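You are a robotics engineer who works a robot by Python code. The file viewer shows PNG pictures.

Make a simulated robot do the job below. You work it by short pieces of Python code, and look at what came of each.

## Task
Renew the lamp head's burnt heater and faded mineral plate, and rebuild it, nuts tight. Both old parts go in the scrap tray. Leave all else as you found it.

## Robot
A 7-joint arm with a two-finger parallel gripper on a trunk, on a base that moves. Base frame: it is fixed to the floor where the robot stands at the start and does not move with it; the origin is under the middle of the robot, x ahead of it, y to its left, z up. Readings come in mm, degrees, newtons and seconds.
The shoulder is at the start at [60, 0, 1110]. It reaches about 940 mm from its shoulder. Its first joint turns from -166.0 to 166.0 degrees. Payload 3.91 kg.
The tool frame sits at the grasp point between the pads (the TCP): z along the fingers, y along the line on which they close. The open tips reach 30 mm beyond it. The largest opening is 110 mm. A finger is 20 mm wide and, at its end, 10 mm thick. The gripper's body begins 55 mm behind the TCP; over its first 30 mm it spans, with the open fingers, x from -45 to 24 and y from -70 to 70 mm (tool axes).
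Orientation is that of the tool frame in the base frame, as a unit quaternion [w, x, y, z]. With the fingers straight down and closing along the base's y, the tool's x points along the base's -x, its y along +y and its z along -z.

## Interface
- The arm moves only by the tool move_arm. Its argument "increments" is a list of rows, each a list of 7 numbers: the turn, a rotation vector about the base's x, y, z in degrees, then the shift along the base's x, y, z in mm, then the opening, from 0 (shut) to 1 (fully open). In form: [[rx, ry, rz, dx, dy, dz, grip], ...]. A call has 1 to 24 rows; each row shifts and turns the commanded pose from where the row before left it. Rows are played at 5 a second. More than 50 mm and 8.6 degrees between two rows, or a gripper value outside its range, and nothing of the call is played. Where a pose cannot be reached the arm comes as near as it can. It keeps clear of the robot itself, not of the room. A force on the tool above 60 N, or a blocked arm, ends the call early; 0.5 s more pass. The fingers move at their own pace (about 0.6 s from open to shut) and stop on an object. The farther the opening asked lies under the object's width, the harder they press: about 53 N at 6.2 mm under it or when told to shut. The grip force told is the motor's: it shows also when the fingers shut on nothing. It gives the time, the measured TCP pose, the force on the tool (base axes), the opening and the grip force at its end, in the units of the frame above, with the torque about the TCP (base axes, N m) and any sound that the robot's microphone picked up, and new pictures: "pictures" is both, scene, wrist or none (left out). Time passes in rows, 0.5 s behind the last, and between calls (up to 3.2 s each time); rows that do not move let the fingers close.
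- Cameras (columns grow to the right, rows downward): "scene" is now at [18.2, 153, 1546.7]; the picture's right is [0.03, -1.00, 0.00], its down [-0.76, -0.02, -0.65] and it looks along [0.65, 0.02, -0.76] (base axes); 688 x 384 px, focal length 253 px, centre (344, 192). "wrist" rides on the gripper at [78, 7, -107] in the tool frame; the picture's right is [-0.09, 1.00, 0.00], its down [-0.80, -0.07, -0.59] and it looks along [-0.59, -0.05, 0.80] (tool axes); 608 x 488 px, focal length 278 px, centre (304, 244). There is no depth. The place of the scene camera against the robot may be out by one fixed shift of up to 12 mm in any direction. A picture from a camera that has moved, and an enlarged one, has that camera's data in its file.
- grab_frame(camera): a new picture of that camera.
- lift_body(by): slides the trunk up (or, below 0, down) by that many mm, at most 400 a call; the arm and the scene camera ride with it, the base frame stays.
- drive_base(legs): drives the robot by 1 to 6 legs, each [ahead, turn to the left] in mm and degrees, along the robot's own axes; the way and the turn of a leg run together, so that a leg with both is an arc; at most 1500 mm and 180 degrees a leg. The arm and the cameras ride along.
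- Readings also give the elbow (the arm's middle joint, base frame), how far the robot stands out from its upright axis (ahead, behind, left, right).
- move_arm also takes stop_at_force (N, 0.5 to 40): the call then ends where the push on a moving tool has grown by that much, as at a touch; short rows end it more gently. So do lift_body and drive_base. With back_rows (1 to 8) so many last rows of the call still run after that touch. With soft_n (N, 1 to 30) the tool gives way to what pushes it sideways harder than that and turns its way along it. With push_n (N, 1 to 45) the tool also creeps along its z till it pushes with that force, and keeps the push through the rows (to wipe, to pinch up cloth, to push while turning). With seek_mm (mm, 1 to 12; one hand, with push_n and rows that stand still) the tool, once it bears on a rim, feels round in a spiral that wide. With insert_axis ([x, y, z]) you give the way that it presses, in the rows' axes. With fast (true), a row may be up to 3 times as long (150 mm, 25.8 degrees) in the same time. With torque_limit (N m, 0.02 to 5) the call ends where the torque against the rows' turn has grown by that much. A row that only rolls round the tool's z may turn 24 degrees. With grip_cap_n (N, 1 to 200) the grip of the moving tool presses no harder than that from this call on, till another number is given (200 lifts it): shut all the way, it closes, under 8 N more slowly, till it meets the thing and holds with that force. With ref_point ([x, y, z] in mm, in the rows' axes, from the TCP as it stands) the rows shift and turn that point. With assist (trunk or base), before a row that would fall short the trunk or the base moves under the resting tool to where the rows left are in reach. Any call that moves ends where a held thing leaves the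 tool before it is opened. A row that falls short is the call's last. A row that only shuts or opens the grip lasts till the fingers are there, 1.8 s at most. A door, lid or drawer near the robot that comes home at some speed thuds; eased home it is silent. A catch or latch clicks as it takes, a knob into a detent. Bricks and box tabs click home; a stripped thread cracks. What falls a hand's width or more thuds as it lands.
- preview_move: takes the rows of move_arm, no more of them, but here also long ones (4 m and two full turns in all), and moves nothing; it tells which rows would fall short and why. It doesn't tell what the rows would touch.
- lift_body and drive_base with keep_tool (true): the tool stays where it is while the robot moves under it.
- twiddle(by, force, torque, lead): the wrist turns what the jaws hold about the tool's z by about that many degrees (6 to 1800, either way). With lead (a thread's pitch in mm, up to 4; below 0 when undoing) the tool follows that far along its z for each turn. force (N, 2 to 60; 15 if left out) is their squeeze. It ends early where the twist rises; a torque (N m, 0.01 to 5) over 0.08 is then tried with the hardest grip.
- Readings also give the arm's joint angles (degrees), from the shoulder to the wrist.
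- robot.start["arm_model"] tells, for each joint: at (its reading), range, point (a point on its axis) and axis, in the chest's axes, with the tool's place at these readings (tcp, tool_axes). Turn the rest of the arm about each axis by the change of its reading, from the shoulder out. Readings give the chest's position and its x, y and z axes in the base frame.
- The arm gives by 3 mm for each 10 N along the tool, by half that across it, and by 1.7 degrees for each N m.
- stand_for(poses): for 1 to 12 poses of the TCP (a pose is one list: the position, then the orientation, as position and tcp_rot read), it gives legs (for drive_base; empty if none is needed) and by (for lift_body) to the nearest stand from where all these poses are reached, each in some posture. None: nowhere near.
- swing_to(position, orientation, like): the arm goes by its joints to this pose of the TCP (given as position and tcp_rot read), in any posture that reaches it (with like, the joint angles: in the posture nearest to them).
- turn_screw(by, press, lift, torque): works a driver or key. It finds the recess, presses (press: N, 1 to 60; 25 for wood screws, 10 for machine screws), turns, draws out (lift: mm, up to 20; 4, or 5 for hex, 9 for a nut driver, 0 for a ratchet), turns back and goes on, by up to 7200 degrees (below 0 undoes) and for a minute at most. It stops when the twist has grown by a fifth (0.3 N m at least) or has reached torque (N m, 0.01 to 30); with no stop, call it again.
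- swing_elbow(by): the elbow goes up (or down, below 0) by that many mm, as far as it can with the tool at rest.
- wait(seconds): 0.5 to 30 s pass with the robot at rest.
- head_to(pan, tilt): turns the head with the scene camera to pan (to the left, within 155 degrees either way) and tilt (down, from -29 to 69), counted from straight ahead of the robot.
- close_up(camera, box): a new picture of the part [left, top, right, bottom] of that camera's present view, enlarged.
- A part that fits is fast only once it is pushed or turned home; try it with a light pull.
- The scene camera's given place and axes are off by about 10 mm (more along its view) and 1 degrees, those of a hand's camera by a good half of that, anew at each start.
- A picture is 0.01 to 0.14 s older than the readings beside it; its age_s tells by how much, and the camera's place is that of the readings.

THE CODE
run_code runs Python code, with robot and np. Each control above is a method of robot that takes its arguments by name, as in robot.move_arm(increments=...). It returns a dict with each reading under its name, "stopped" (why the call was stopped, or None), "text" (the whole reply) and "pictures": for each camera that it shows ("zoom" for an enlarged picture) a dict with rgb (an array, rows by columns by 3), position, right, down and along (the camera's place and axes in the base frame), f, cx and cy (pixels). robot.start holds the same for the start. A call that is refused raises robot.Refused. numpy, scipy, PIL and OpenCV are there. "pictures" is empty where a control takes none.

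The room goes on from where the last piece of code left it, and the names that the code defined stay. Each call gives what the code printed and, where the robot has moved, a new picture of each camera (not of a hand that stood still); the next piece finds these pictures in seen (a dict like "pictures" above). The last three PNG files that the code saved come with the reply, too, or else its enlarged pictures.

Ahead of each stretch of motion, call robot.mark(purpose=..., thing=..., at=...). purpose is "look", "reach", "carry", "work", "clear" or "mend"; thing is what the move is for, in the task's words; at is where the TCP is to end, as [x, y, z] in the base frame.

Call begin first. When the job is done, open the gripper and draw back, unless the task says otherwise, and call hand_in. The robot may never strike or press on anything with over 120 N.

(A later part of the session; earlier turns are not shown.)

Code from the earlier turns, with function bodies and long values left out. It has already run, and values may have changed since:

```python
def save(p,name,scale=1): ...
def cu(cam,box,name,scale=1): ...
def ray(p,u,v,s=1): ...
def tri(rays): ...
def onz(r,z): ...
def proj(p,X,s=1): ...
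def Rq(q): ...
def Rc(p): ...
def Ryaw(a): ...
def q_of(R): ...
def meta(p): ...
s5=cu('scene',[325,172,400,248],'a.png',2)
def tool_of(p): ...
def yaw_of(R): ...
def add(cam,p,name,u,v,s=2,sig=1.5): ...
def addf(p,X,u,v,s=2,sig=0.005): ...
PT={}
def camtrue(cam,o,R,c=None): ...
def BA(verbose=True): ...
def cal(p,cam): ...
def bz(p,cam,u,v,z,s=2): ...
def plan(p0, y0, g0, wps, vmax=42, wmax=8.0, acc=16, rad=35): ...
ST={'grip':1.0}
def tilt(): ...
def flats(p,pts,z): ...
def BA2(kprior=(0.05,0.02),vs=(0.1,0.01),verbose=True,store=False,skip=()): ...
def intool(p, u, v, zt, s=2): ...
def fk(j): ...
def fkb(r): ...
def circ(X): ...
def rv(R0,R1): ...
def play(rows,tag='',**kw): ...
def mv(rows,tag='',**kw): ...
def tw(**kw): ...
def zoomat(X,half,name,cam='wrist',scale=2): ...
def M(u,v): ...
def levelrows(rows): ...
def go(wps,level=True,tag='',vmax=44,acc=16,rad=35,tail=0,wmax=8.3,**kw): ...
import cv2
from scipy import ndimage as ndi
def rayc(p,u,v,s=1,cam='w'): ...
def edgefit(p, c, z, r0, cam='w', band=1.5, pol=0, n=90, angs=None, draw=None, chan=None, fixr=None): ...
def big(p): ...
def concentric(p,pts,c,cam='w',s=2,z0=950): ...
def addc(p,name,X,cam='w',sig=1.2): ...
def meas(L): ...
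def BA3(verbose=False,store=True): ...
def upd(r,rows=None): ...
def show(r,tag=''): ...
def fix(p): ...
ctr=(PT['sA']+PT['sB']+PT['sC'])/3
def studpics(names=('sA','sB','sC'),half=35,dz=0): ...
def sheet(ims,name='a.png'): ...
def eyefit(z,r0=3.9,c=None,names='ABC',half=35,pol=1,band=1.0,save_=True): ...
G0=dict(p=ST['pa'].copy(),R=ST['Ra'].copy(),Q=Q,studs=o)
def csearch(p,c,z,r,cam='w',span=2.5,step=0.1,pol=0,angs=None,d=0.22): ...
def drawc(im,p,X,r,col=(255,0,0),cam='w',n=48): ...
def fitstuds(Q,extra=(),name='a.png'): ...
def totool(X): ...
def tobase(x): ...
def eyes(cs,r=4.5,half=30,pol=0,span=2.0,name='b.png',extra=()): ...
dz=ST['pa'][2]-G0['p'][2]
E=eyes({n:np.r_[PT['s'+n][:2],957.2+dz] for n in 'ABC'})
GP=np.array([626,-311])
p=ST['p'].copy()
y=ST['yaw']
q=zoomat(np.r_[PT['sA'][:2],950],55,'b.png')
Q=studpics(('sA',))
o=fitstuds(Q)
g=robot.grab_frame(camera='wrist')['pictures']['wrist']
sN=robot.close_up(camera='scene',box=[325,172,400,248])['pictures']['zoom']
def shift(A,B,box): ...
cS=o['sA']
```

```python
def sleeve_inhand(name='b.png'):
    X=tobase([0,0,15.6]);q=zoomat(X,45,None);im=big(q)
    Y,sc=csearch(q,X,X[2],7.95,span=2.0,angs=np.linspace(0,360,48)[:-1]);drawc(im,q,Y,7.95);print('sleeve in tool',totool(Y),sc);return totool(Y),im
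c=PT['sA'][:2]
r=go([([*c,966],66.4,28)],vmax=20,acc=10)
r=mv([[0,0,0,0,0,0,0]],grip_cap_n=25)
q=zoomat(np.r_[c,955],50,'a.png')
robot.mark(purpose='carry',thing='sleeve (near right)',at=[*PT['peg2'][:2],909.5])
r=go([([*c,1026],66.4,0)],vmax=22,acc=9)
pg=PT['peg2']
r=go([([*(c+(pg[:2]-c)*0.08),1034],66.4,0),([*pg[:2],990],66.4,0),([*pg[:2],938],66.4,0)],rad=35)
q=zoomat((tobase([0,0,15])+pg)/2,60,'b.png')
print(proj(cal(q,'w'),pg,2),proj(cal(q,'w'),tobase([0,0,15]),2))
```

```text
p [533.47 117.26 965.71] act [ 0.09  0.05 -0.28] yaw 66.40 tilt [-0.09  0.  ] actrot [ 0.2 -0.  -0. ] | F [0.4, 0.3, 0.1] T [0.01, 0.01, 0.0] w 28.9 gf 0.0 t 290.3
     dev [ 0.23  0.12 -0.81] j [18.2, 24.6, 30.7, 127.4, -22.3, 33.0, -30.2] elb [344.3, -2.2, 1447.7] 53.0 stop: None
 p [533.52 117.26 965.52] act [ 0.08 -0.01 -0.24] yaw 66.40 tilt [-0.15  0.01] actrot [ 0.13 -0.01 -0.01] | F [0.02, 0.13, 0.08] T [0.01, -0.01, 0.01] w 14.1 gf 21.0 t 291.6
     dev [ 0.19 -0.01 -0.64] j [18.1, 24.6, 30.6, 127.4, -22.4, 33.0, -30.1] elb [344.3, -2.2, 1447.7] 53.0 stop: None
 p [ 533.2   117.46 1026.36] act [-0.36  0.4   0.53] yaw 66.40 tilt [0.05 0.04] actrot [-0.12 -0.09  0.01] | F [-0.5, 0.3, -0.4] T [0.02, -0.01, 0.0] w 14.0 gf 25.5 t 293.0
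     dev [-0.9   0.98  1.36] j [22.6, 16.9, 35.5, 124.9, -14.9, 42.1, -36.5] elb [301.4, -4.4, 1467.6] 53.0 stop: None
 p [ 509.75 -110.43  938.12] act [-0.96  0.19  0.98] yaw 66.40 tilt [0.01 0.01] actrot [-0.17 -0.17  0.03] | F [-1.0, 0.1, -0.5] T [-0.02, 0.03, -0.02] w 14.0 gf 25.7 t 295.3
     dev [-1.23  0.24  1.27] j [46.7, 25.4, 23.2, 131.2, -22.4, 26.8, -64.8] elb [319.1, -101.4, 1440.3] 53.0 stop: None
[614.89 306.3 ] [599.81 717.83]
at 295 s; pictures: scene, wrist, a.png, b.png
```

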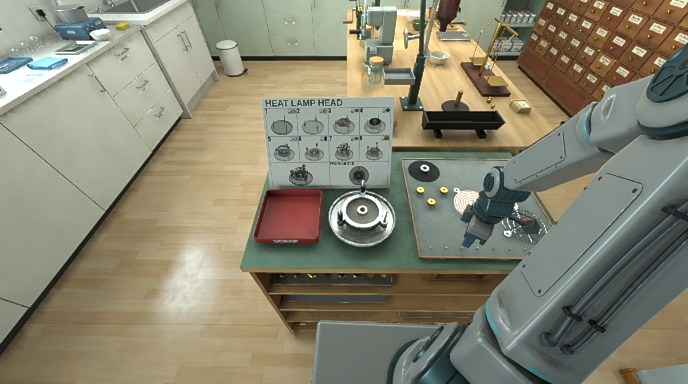

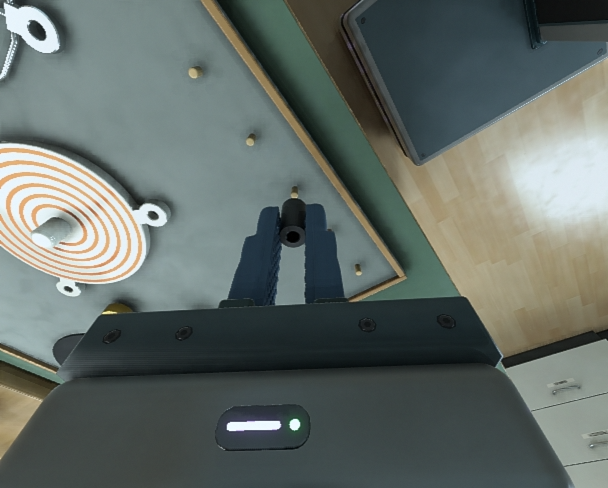

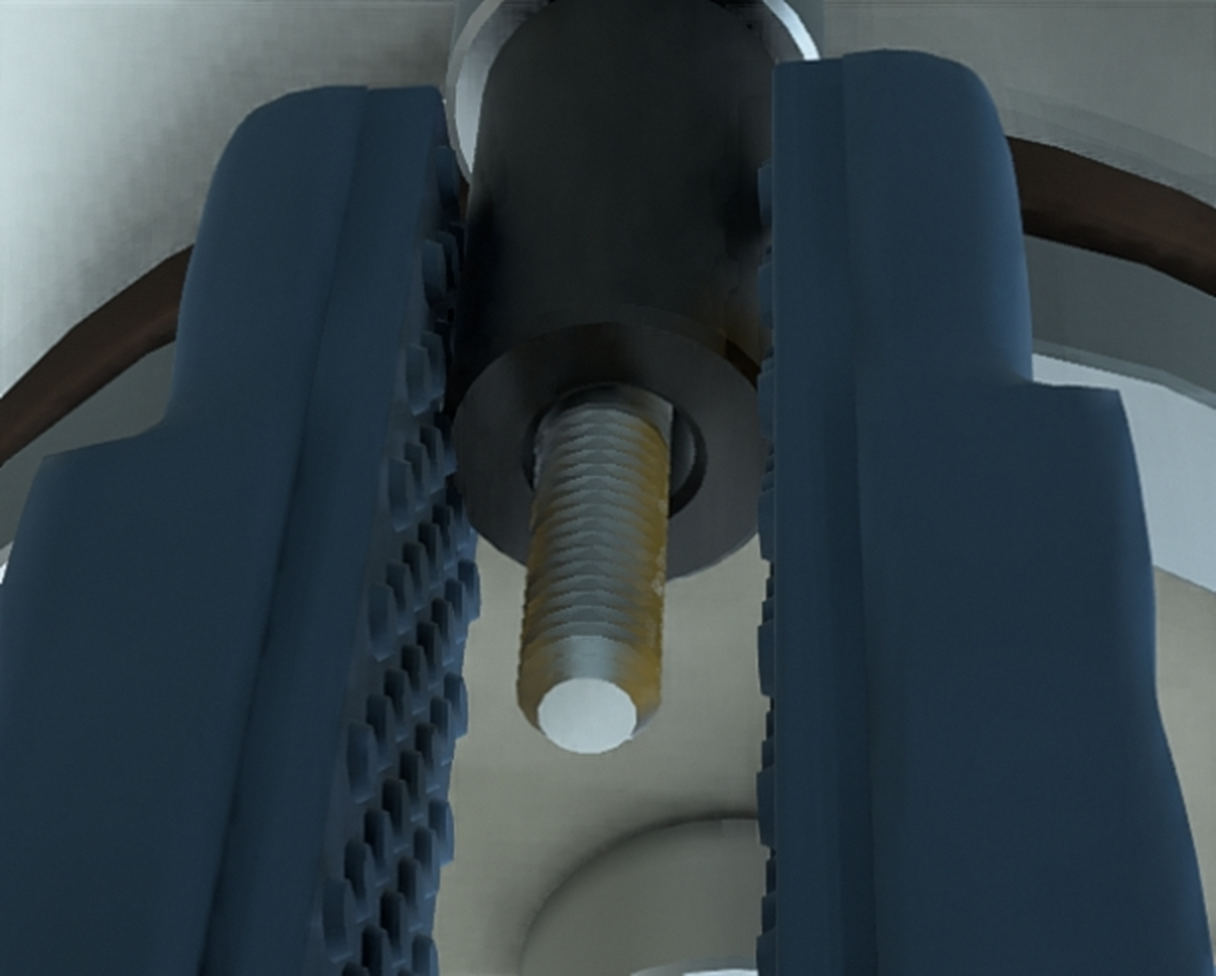

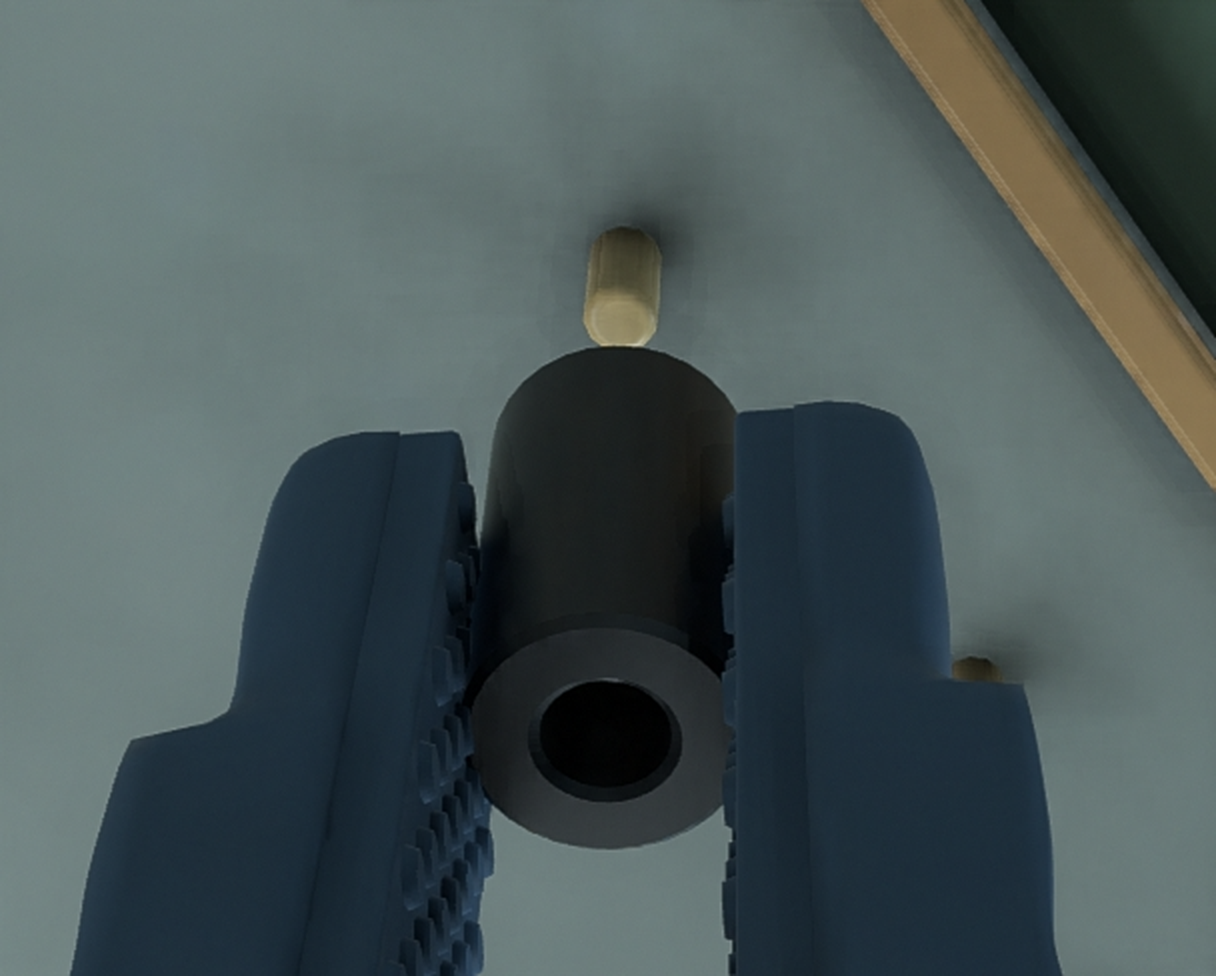

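```python
def T_(p,u,v,zt): return intool(p,u,v,zt)
for zt in (13.5,14.5,15.5): print(zt,T_(q,605,737,zt),circ([T_(q,u,v,zt) for u,v in ((528,735),(605,675),(682,737),(607,801),(550,692),(660,782))]))
sb=circ([T_(q,u,v,44) for u,v in ((500,412),(545,366),(620,346),(690,365),(733,410))]);print('bottom',sb)
pgm=bz(q,'w',621,321,874.2);print('peg',pgm,pgm-pg,totool(pgm))
sl=T_(q,605,737,14.5);sl[2]=45
d=pgm-tobase(sl);print('needed',d,'target cmd',ST['pa'][:2]+d[:2])
```

```text
13.5 [-0.24  0.31 13.5 ] (array([-0.35,  0.28]), np.float64(4.133877191682175))
14.5 [-0.93  0.2  14.5 ] (array([-1.05,  0.18]), np.float64(4.167274998566675))
15.5 [-1.63  0.1  15.5 ] (array([-1.75,  0.07]), np.float64(4.200672805451172))
bottom (array([-0.66,  0.09]), np.float64(8.032124730941202))
peg [ 510.02 -109.3   874.2 ] [0.16 1.15 0.03] [-1.46 -0.48 64.9 ]
needed [  0.91   0.15 -19.9 ] target cmd [ 509.69 -110.1 ]
at 295 s; pictures: none, as the robot has not moved
```

```python
def down(dxy,dz,n_fast,f=4,g=0,dyaw=0,slow=2.5,over=3):
    # correction in the first rows, then straight down; slow near the end
    rows=[];left=dz+over;k=0
    while left>1e-6:
        s=min(5.0 if left>9 else slow,left)
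        if k==0: s=min(s,3.0)
        rows.append([0,0,dyaw/2 if k<2 else 0,dxy[0]/2 if k<2 else 0,dxy[1]/2 if k<2 else 0,-s,g]);left-=s;k+=1
    p0=ST['p'].copy();V0=ST['V'].copy()
    r=mv(rows,stop_at_force=f)
    return r
r=down((0.45,0.25),ST['p'][2]-909.3,0)
q=zoomat(tobase([0,0,30]),60,'b.png')
```

```text
p [ 510.13 -110.23  908.38] act [-0.09 -0.06  0.  ] yaw 66.41 tilt [0.05 0.04] actrot [-0.1  -0.07  0.01] | F [0.7, 0.1, 0.5] T [-0.01, -0.01, 0.02] w 14.0 gf 25.9 t 297.7
     dev [-0.24 -0.17  2.08] j [43.1, 29.8, 19.1, 131.2, -25.9, 22.3, -61.6] elb [342.6, -106.7, 1422.4] 53.0 stop: stopped in row 9: the force on the tool changed by as much as was asked; the commanded pose now lies on the row's line, as far along as the tool got
at 298 s; pictures: scene, wrist, b.png
```

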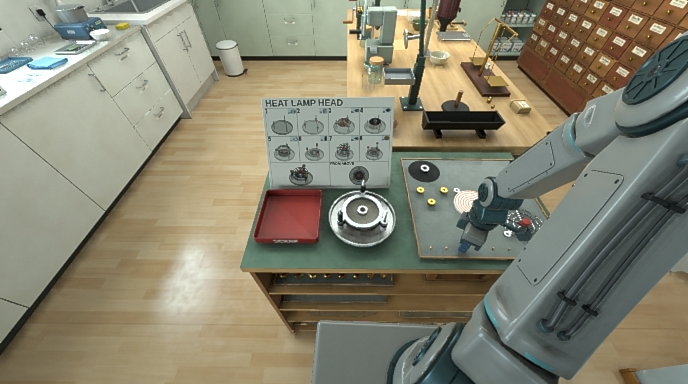

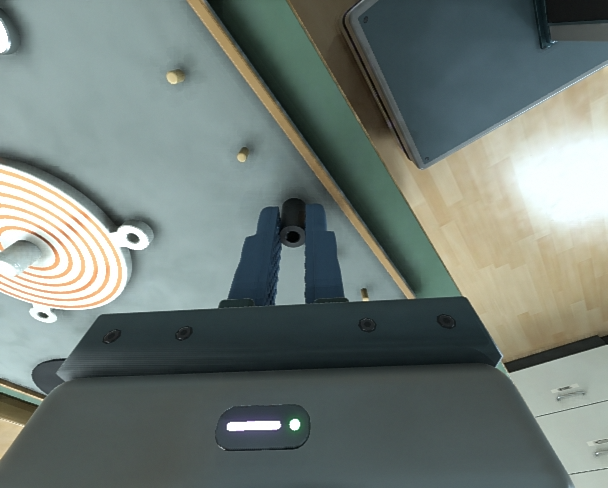

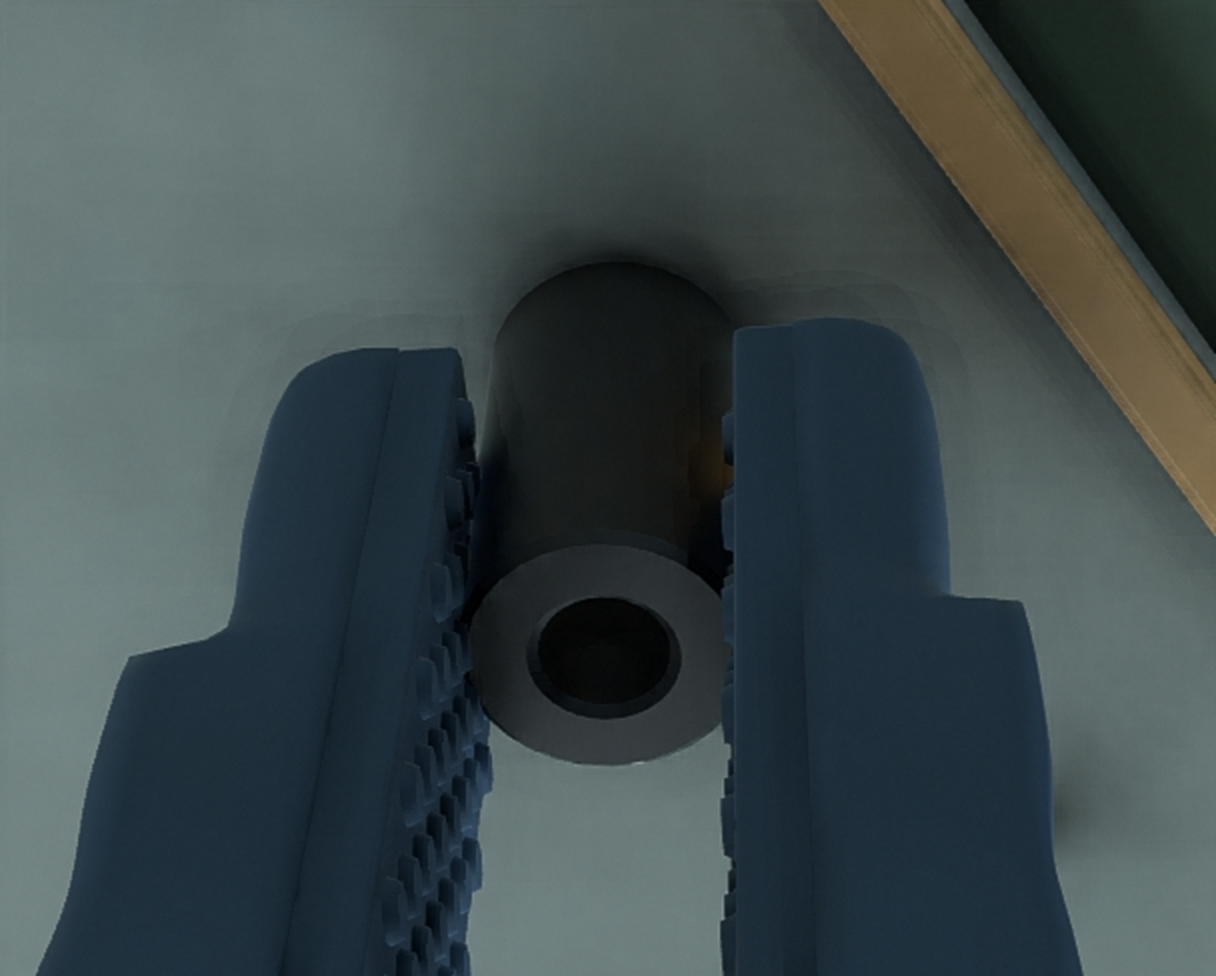

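```python
SLV={'A':dict(p=ST['p'].copy(),peg=2)}
def take_sleeve(n,label,peg,prev):
    c=PT['s'+n][:2];p=ST['p'].copy();y=ST['yaw'];pg=PT['peg%d'%peg]
    robot.mark(purpose='clear',thing=prev,at=[p[0],p[1],950])
    mv([[0,0,0,0,0,0,28],[0,0,0,0,0,0,28]])
    robot.mark(purpose='reach',thing=label,at=[*c,966])
    u=(c-p[:2])/np.linalg.norm(c-p[:2])
    go([([p[0],p[1],975],y,28),([*(p[:2]+u*80),1030],66.4,28),([*c,1035],66.4,28),([*c,1000],66.4,28)],rad=35)
    Q=studpics(('s'+n,));o=fitstuds(Q,name='a.png')
    go([([*c,966],66.4,28)],vmax=20,acc=10)
    mv([[0,0,0,0,0,0,0]],grip_cap_n=25)
    q=zoomat(np.r_[c,960],40,None);X,sc=csearch(q,PT['s'+n],970.1,1.95);print('stud in tool',totool(X),sc)
    robot.mark(purpose='carry',thing=label,at=[*pg[:2],908.5])
    rows=plan(ST['p'],ST['yaw'],0,[([*c,1046],66.4,0),([*(pg[:2]+(c-pg[:2])/np.linalg.norm(c-pg[:2])*50),1025],66.4,0),([*pg[:2],985],66.4,0),([*pg[:2],938],66.4,0)],vmax=40,acc=9,rad=22)
    play(levelrows(rows))
    q=zoomat((tobase([0,0,15])+pg)/2,60,'b.png');return q,pg
q,pg=take_sleeve('C','sleeve (far)',1,'sleeve (near right)')
print(proj(cal(q,'w'),pg,2))
```

```text
p [ 510.09 -110.26  908.35] act [-0.07 -0.05 -0.02] yaw 66.41 tilt [0.09 0.06] actrot [-0.08 -0.05  0.01] | F [0.02, -0.2, -0.04] T [-0.02, 0.0, 0.0] w 28.2 gf 0.1 t 298.2
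     dev [-0.17 -0.12 -0.06] j [43.1, 29.8, 19.1, 131.2, -25.9, 22.3, -61.6] elb [345.9, -104.7, 1422.9] 53.0 stop: None
 p [ 636.56  193.03 1000.07] act [ 0.72 -0.12  0.35] yaw 66.40 tilt [-0.  0.] actrot [ 0.09 -0.08 -0.1 ] | F [-0.7, 0.0, 0.3] T [0.03, -0.02, -0.02] w 28.2 gf 0.2 t 301.3
     dev [ 0.92 -0.15  0.48] j [9.6, 34.8, 31.1, 102.0, -22.8, 49.4, -27.3] elb [404.2, 19.9, 1406.4] 53.0 stop: None
sC [0.   0.74 0.  ] 2.94
 p [636.56 193.07 965.72] act [ 0.12  0.03 -0.27] yaw 66.40 tilt [-0.02  0.02] actrot [ 0.03 -0.04  0.  ] | F [-0.2, 0.1, 0.9] T [0.0, -0.01, 0.0] w 28.2 gf 0.0 t 302.4
     dev [ 0.32  0.08 -0.78] j [8.2, 37.9, 29.2, 103.2, -24.8, 45.3, -25.8] elb [416.3, 25.5, 1392.2] 53.0 stop: None
 p [636.62 193.05 965.6 ] act [ 0.11 -0.02 -0.15] yaw 66.40 tilt [-0.03  0.04] actrot [ 0.03 -0.04 -0.01] | F [-0.1, 0.05, 0.05] T [0.01, -0.01, -0.02] w 14.3 gf 20.7 t 303.7
     dev [ 0.27 -0.06 -0.41] j [8.2, 37.8, 29.2, 103.2, -24.7, 45.3, -25.8] elb [419.1, 25.2, 1394.8] 53.0 stop: None
stud in tool [-0.95  0.36 -4.65] 3.620210428475438
 p [503.38 -66.13 938.  ] act [-0.06 -0.92  0.01] yaw 66.40 tilt [ 0.   -0.01] actrot [-0.09  0.3  -0.01] | F [-0.2, -0.4, 0.0] T [0.02, 0.02, 0.03] w 14.2 gf 25.5 t 307.0
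     dev [-0.08 -1.18  0.01] j [39.9, 24.1, 22.3, 134.0, -21.5, 25.4, -59.1] elb [323.3, -75.7, 1444.2] 53.0 stop: None
[620.02 313.84]
at 307 s; pictures: scene, wrist, a.png, b.png
```

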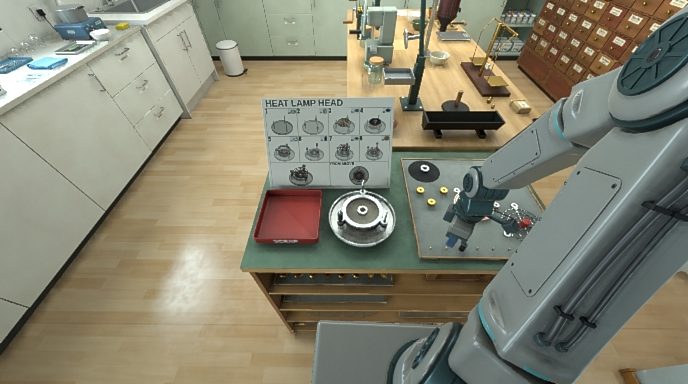

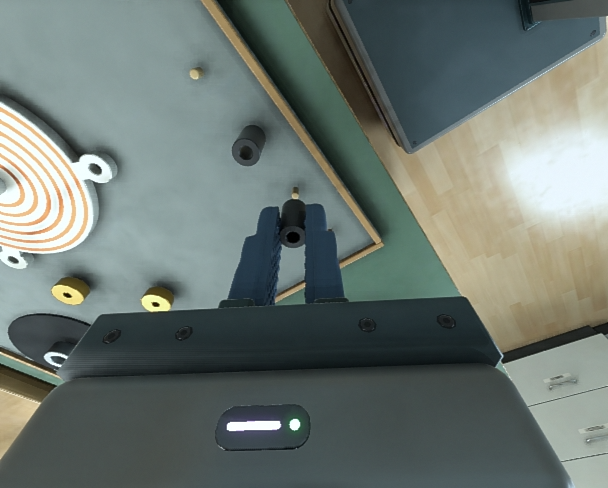

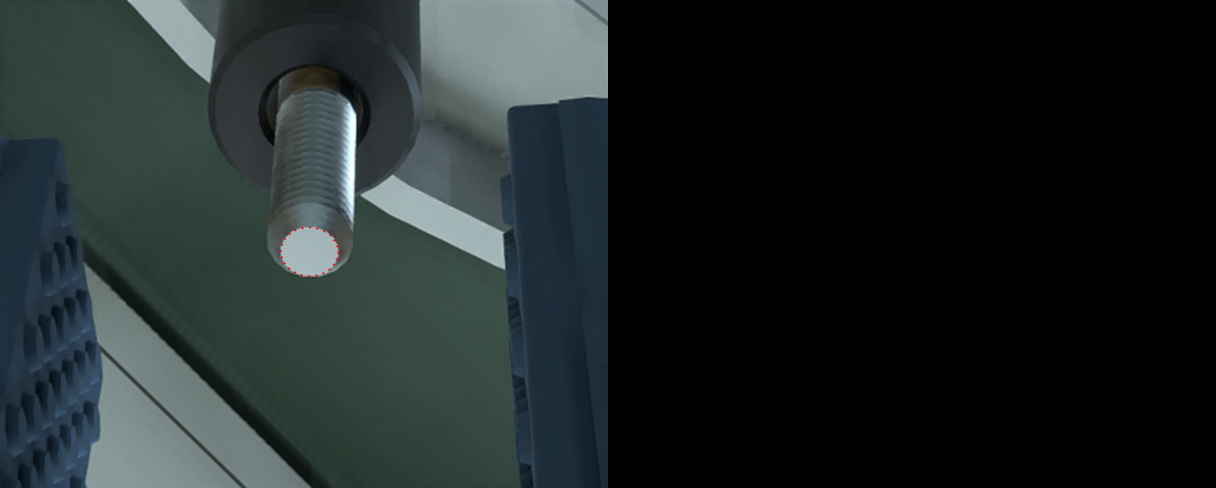

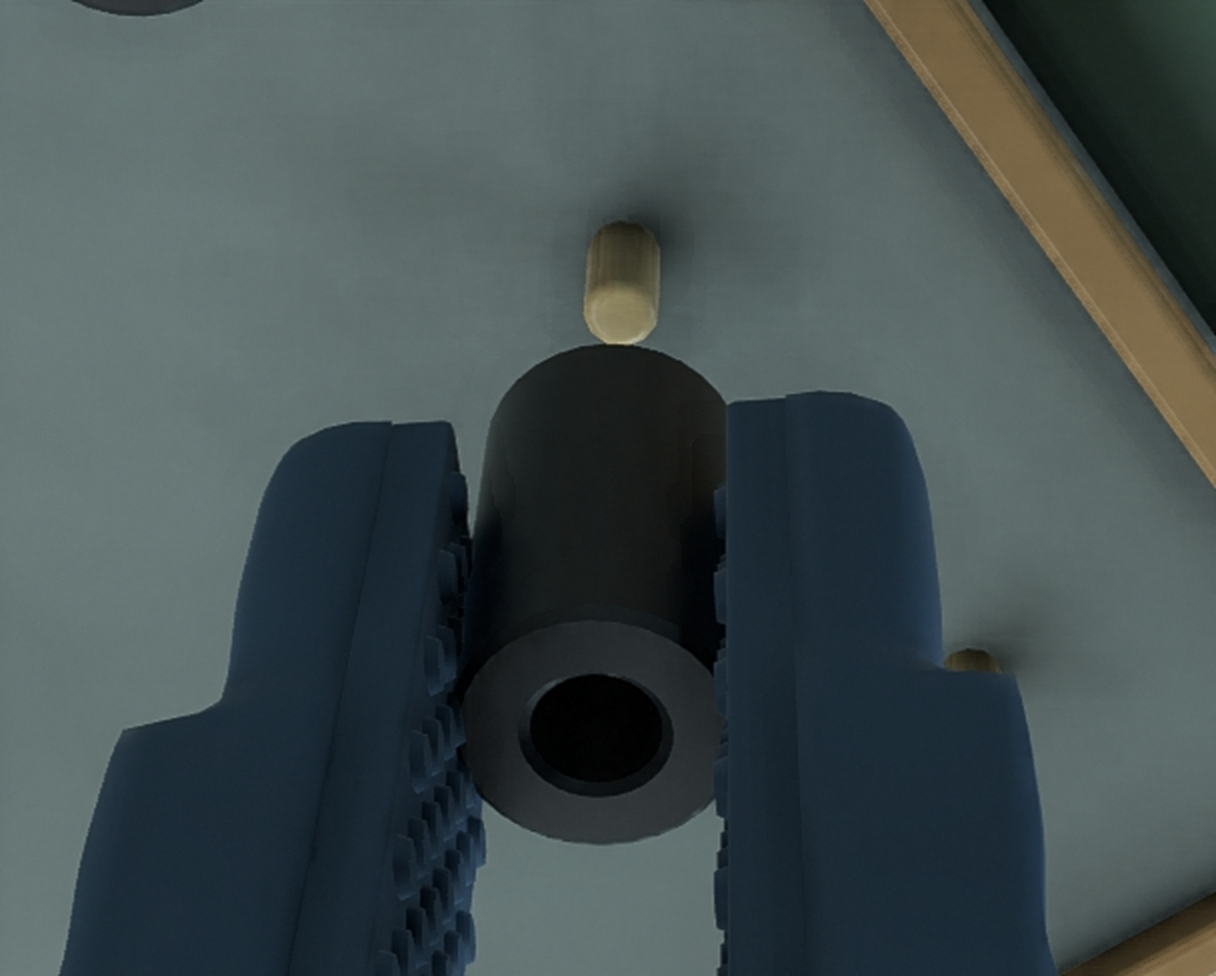

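```python
def sleeve_bottom(q,pts,zt=44):
    c,r_=circ([intool(q,u,v,zt) for u,v in pts]);return np.r_[c,zt],r_
sb,r_=sleeve_bottom(q,((490,412),(535,366),(610,344),(680,362),(722,402)));print(sb,r_,intool(q,596,733,14.5))
pgm=bz(q,'w',621,317,874.2);print(pgm-pg,totool(pgm))
d=pgm-tobase(sb);print('needed',d,'act',ST['pa']-ST['p'])
cor=d[:2]+0.5*(ST['pa']-ST['p'])[:2];print(cor)
r=down(cor,ST['p'][2]-908.4,0)
```

```text
[-1.36  0.04 44.  ] 8.149658755628133 [-1.34  0.12 14.5 ]
[0.05 0.23 0.03] [-1.43  0.11 63.81]
needed [ -0.15   0.05 -19.81] act [-0.06 -0.92  0.01]
[-0.18 -0.41]
 p [503.   -66.54 908.06] act [-0.25 -0.    0.  ] yaw 66.41 tilt [-0.01  0.03] actrot [ 0.04 -0.1   0.01] | F [0.0, -0.5, -0.3] T [-0.03, 0.03, -0.03] w 14.2 gf 26.5 t 309.2
     dev [-0.66 -0.    2.66] j [36.3, 28.3, 18.1, 134.6, -25.2, 19.9, -55.8] elb [350.6, -80.3, 1430.6] 52.0 stop: stopped in row 8: the force on the tool changed by as much as was asked; the commanded pose now lies on the row's line, as far along as the tool got
at 309 s; pictures: scene, wrist
```

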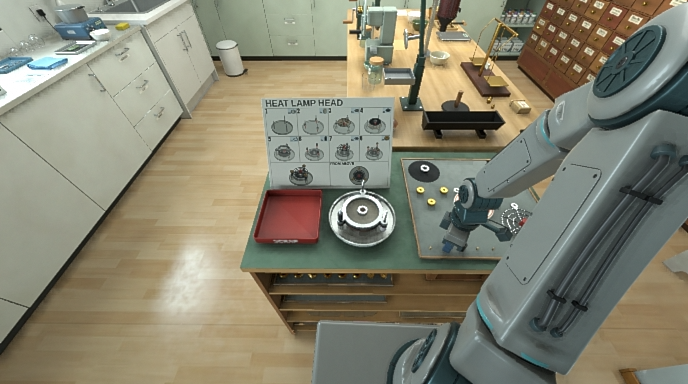

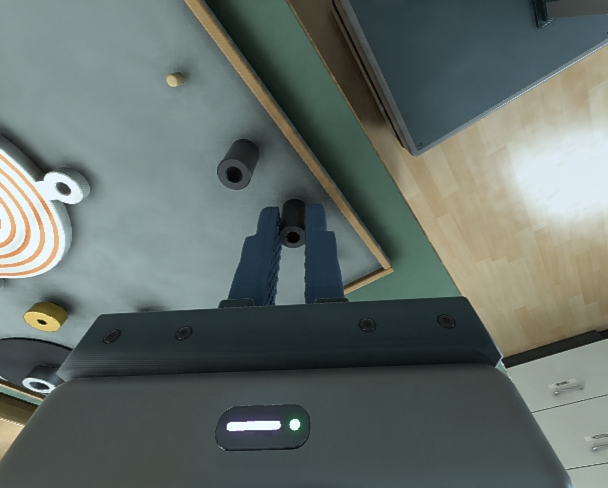

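```python
SLV['C']=dict(p=ST['p'].copy(),peg=1)
q,pg=take_sleeve('B','sleeve (near left)',0,'sleeve (far)')
print(proj(cal(q,'w'),pg,2))
```

```text
p [502.87 -66.53 908.01] act [-0.19  0.01 -0.02] yaw 66.41 tilt [-0.02  0.06] actrot [ 0.02 -0.07  0.01] | F [0.05, -0.02, 0.49] T [0.0, 0.02, -0.01] w 28.2 gf 0.0 t 310.1
     dev [-0.5   0.03 -0.09] j [36.2, 28.3, 18.0, 134.6, -25.2, 19.9, -55.8] elb [350.6, -80.3, 1430.6] 52.0 stop: None
 p [519.23 244.42 999.85] act [-0.16  1.13 -0.73] yaw 66.40 tilt [0. 0.] actrot [-0.01 -0.05  0.05] | F [0.5, -0.5, 0.8] T [0.03, -0.02, 0.01] w 28.2 gf 0.1 t 312.8
     dev [-0.21  1.45 -1.01] j [2.3, 25.4, 33.7, 118.9, -21.1, 41.5, -14.6] elb [344.4, 52.3, 1446.2] 52.0 stop: None
sB [0.06 0.81 0.  ] 2.89
 p [519.37 244.3  965.87] act [ 0.19  0.03 -0.12] yaw 66.41 tilt [-0.02  0.04] actrot [ 0.03 -0.08  0.03] | F [-0.3, 0.2, -0.1] T [0.01, -0.02, 0.03] w 28.2 gf 0.0 t 314.1
     dev [ 0.48  0.07 -0.35] j [-0.1, 29.0, 30.8, 119.9, -24.4, 37.0, -11.9] elb [369.0, 58.6, 1428.5] 52.0 stop: None
 p [519.46 244.57 965.69] act [ 0.15  0.44 -0.24] yaw 66.42 tilt [-0.    0.05] actrot [-0.03 -0.03  0.01] | F [-0.11, -0.02, -0.09] T [0.02, 0.02, 0.01] w 14.0 gf 26.3 t 315.5
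     dev [ 0.37  1.1  -0.63] j [-0.2, 29.1, 30.8, 119.8, -24.4, 37.1, -11.8] elb [369.0, 58.6, 1428.5] 52.0 stop: None
stud in tool [ 0.28  0.82 -4.65] 3.431046927326572
 p [496.89 -21.66 938.12] act [-0.49 -0.03  0.91] yaw 66.40 tilt [-0.01 -0.  ] actrot [ 0.11  0.09 -0.04] | F [0.5, -0.4, -1.1] T [-0.03, 0.02, -0.02] w 13.9 gf 25.3 t 318.8
     dev [-0.63 -0.04  1.18] j [33.3, 22.6, 22.6, 136.7, -21.0, 23.8, -52.2] elb [323.2, -51.1, 1452.1] 52.0 stop: None
[615.76 304.75]
at 319 s; pictures: scene, wrist, a.png, b.png
```

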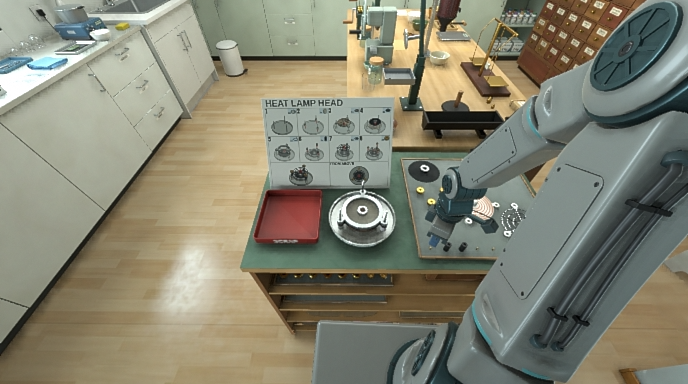

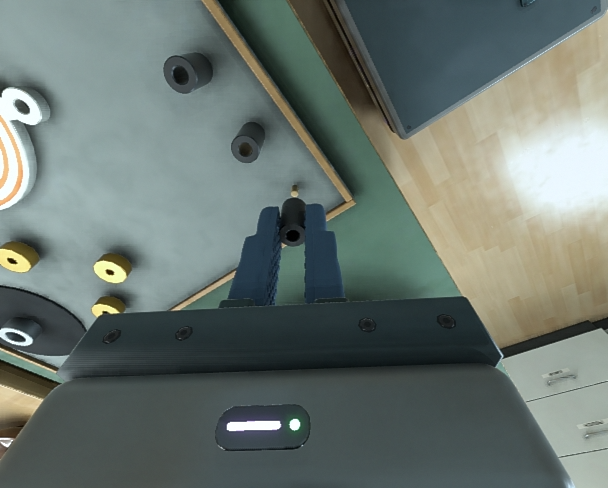

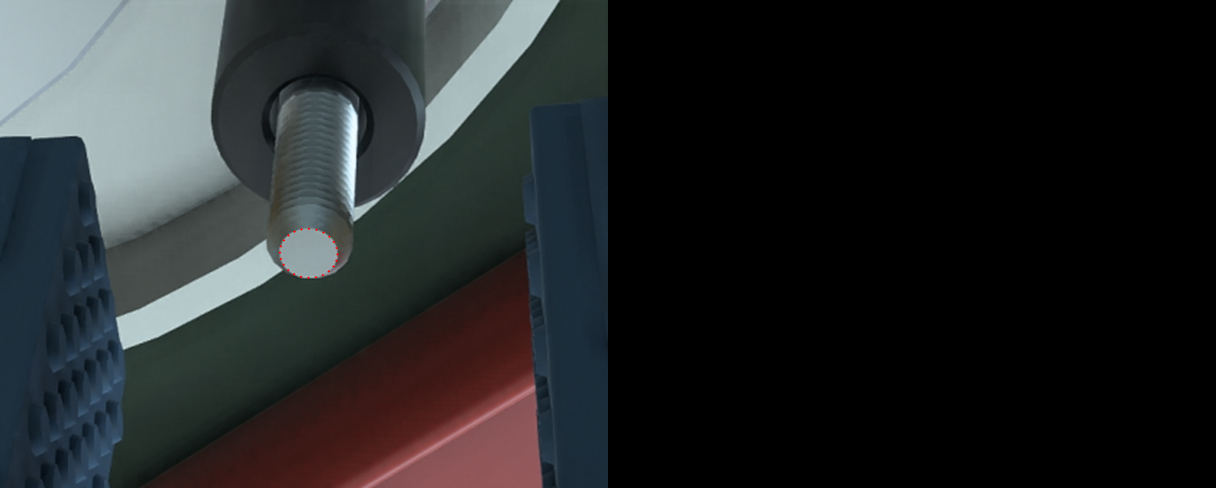

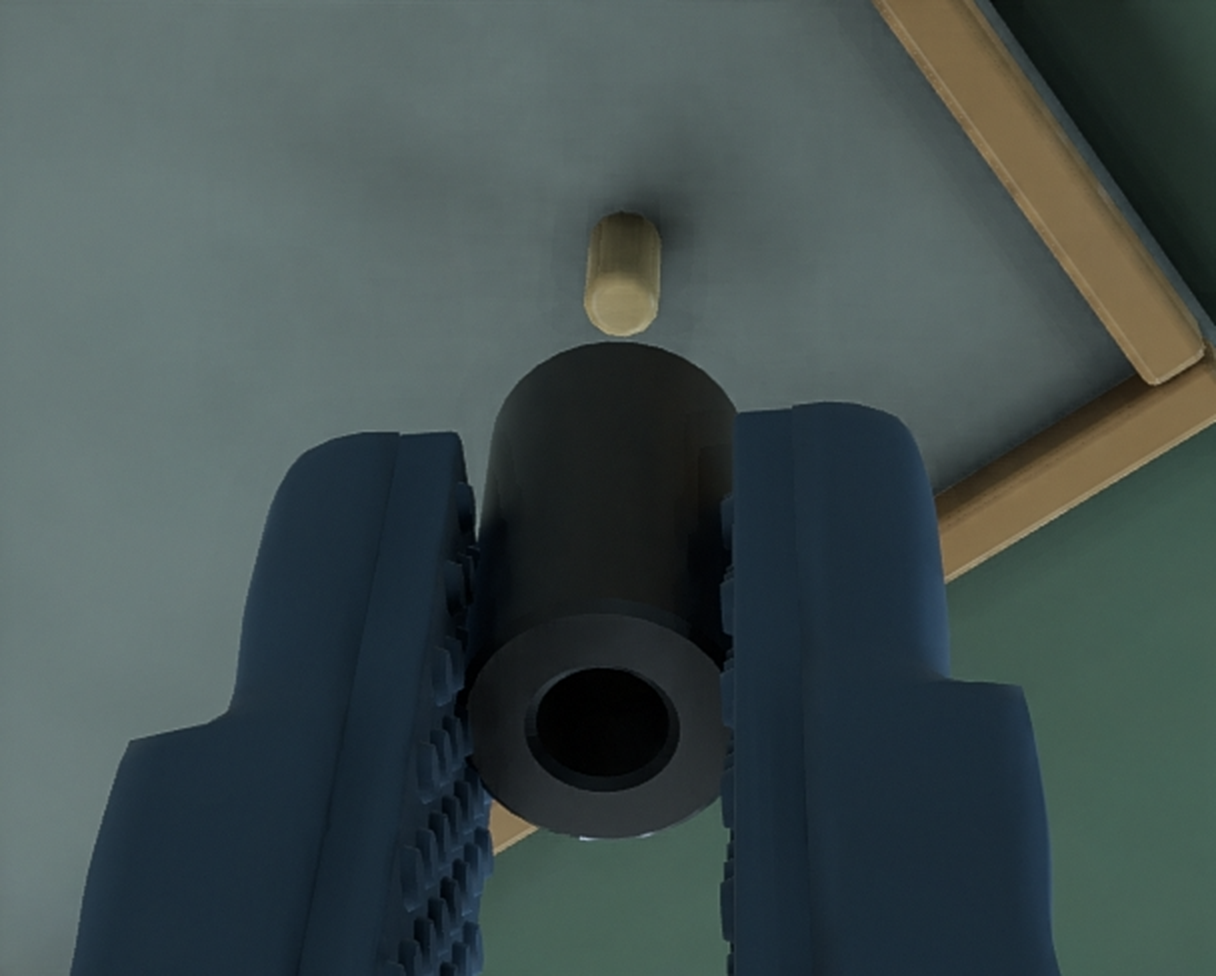

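```python
sb,r_=sleeve_bottom(q,((497,410),(545,362),(620,342),(690,361),(733,405)));print(sb,r_,intool(q,602,727,14.5))
pgm=bz(q,'w',622,307,874.2);print(pgm-pg,totool(pgm))
d=pgm-tobase(sb);print('needed',d,'act',ST['pa']-ST['p'])
cor=d[:2]+0.5*(ST['pa']-ST['p'])[:2];print(cor)
r=down(cor,ST['p'][2]-908.4,0)
SLV['B']=dict(p=ST['p'].copy(),peg=0)
if ST['p'][2]<910:
    p=ST['p'].copy();y=ST['yaw']
    robot.mark(purpose='clear',thing='sleeve (near left)',at=[p[0],p[1],950])
    mv([[0,0,0,0,0,0,28],[0,0,0,0,0,0,28]])
    for z in (921,): print('ring from scene',[np.linalg.norm((bz(sN,'s',u,v,z)-ctr)[:2]) for u,v in ((693,558),(693,525),(484,380),(522,380))])
    gdir=np.array([np.cos(np.radians(-53.6)),np.sin(np.radians(-53.6))]);RG=ctr[:2]+54*gdir
    robot.mark(purpose='reach',thing='clamp ring',at=[*RG,941])
    go([([p[0],p[1],975],y,28),([545,40,1025],52,26),([*RG,1025],36.4,26),([*RG,975],36.4,26)],rad=35)
    Q=studpics(('sA','sB'));o=fitstuds(Q,name='a.png')
    q=zoomat(np.r_[ctr[:2],921],130,'b.png')
```

```text
[-0.52  0.15 44.  ] 8.159908846930744 [-0.22  0.17 14.5 ]
[-0.3   0.33  0.04] [-0.36 -0.23 64.83]
needed [  0.25  -0.25 -20.83] act [-0.49 -0.03  0.91]
[ 0.   -0.26]
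 p [496.56 -21.9  917.8 ] act [-0.42  0.03  0.  ] yaw 66.40 tilt [-0.04  0.  ] actrot [ 0.08 -0.02  0.01] | F [1.9, 1.0, 1.4] T [0.02, -0.04, 0.01] w 13.9 gf 26.4 t 320.6
     dev [-1.13  0.09 12.41] j [30.3, 25.7, 19.2, 137.1, -24.0, 20.1, -49.5] elb [344.7, -53.4, 1438.9] 52.0 stop: stopped in row 6: the force on the tool changed by as much as was asked; the commanded pose now lies on the row's line, as far along as the tool got
at 321 s; pictures: scene, wrist
```

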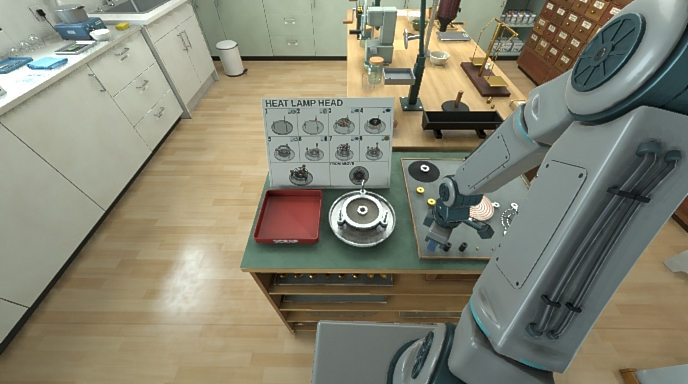

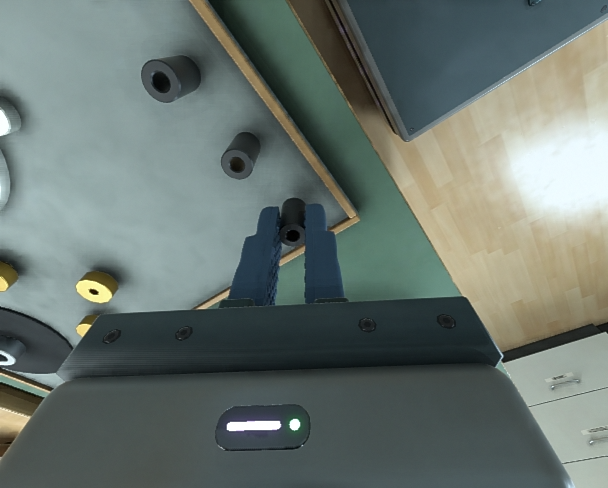

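```python
r=mv([[0,0,0,0.9,0.45,0,0],[0,0,0,0,0,-1,0],[0,0,0,0,0,-2,0]]+[[0,0,0,0,0,-2.5,0]]*4,stop_at_force=5)
```

```text
p [497.18 -21.34 908.27] act [-0.    0.12  0.  ] yaw 66.41 tilt [-0.06  0.  ] actrot [ 0.05 -0.    0.01] | F [0.0, 0.1, -0.4] T [0.01, 0.02, 0.02] w 13.9 gf 26.0 t 322.7
     dev [-0.28  0.33  3.48] j [28.8, 27.3, 17.7, 136.8, -25.2, 18.7, -48.3] elb [354.7, -54.5, 1434.2] 52.0 stop: stopped in row 7: the force on the tool changed by as much as was asked; the commanded pose now lies on the row's line, as far along as the tool got
at 323 s; pictures: scene, wrist
```

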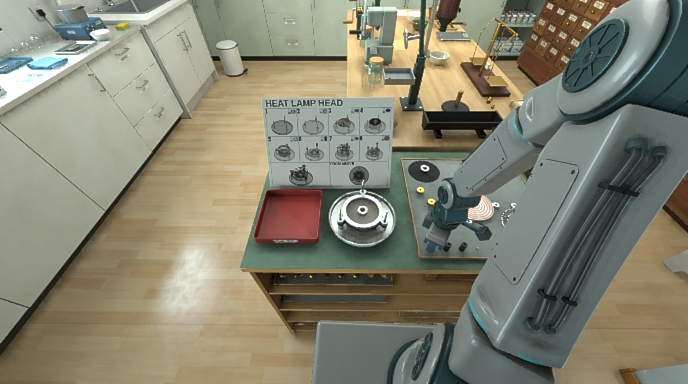

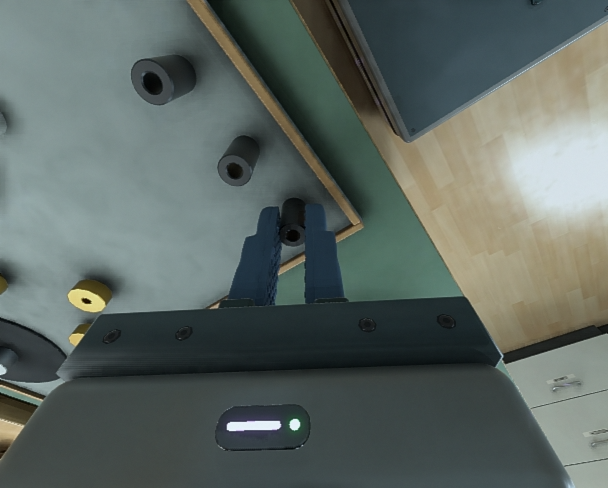

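```python
SLV['B']=dict(p=ST['p'].copy(),peg=0)
p=ST['p'].copy();y=ST['yaw']
robot.mark(purpose='clear',thing='sleeve (near left)',at=[p[0],p[1],950])
mv([[0,0,0,0,0,0,28],[0,0,0,0,0,0,28]])
print('ring from scene',[np.linalg.norm((bz(sN,'s',u,v,921)-ctr)[:2]) for u,v in ((693,558),(693,525),(484,380),(522,380))])
gdir=np.array([np.cos(np.radians(-53.6)),np.sin(np.radians(-53.6))]);RG=ctr[:2]+54*gdir
robot.mark(purpose='reach',thing='clamp ring',at=[*RG,941])
go([([p[0],p[1],975],y,28),([560,50,1022],52,26),([*RG,1022],36.4,26),([*RG,972],36.4,26)],rad=35)
Q=studpics(('sA','sB'));o=fitstuds(Q,name='a.png')
q=zoomat(np.r_[ctr[:2],921],130,'b.png')
```

```text
p [497.18 -21.35 908.23] act [ 0.   -0.01 -0.02] yaw 66.40 tilt [-0.07  0.  ] actrot [ 0.03  0.01 -0.01] | F [-0.2, 0.09, 0.27] T [-0.01, -0.03, -0.01] w 27.9 gf 0.1 t 323.4
     dev [ 0.   -0.02 -0.09] j [28.8, 27.3, 17.6, 136.8, -25.2, 18.7, -48.3] elb [354.7, -54.5, 1434.2] 52.0 stop: None
ring from scene [np.float64(61.0777388965347), np.float64(50.00603435389132), np.float64(60.82047106868754), np.float64(49.53902541430983)]
 p [595.24 141.44 972.02] act [0.72 0.4  0.1 ] yaw 36.41 tilt [-0.  0.] actrot [ 0.   -0.04  0.19] | F [0.4, -0.3, -0.2] T [0.03, 0.02, 0.0] w 26.3 gf 0.0 t 325.9
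     dev [0.99 0.51 0.14] j [7.5, 29.4, 20.8, 114.4, -16.1, 38.9, -6.1] elb [378.7, 25.2, 1428.1] 52.0 stop: None
sA [0.17 0.58 0.  ] 1.38
sB [0.1  0.93 0.  ] 2.71
at 326 s; pictures: scene, wrist, a.png, b.png
```

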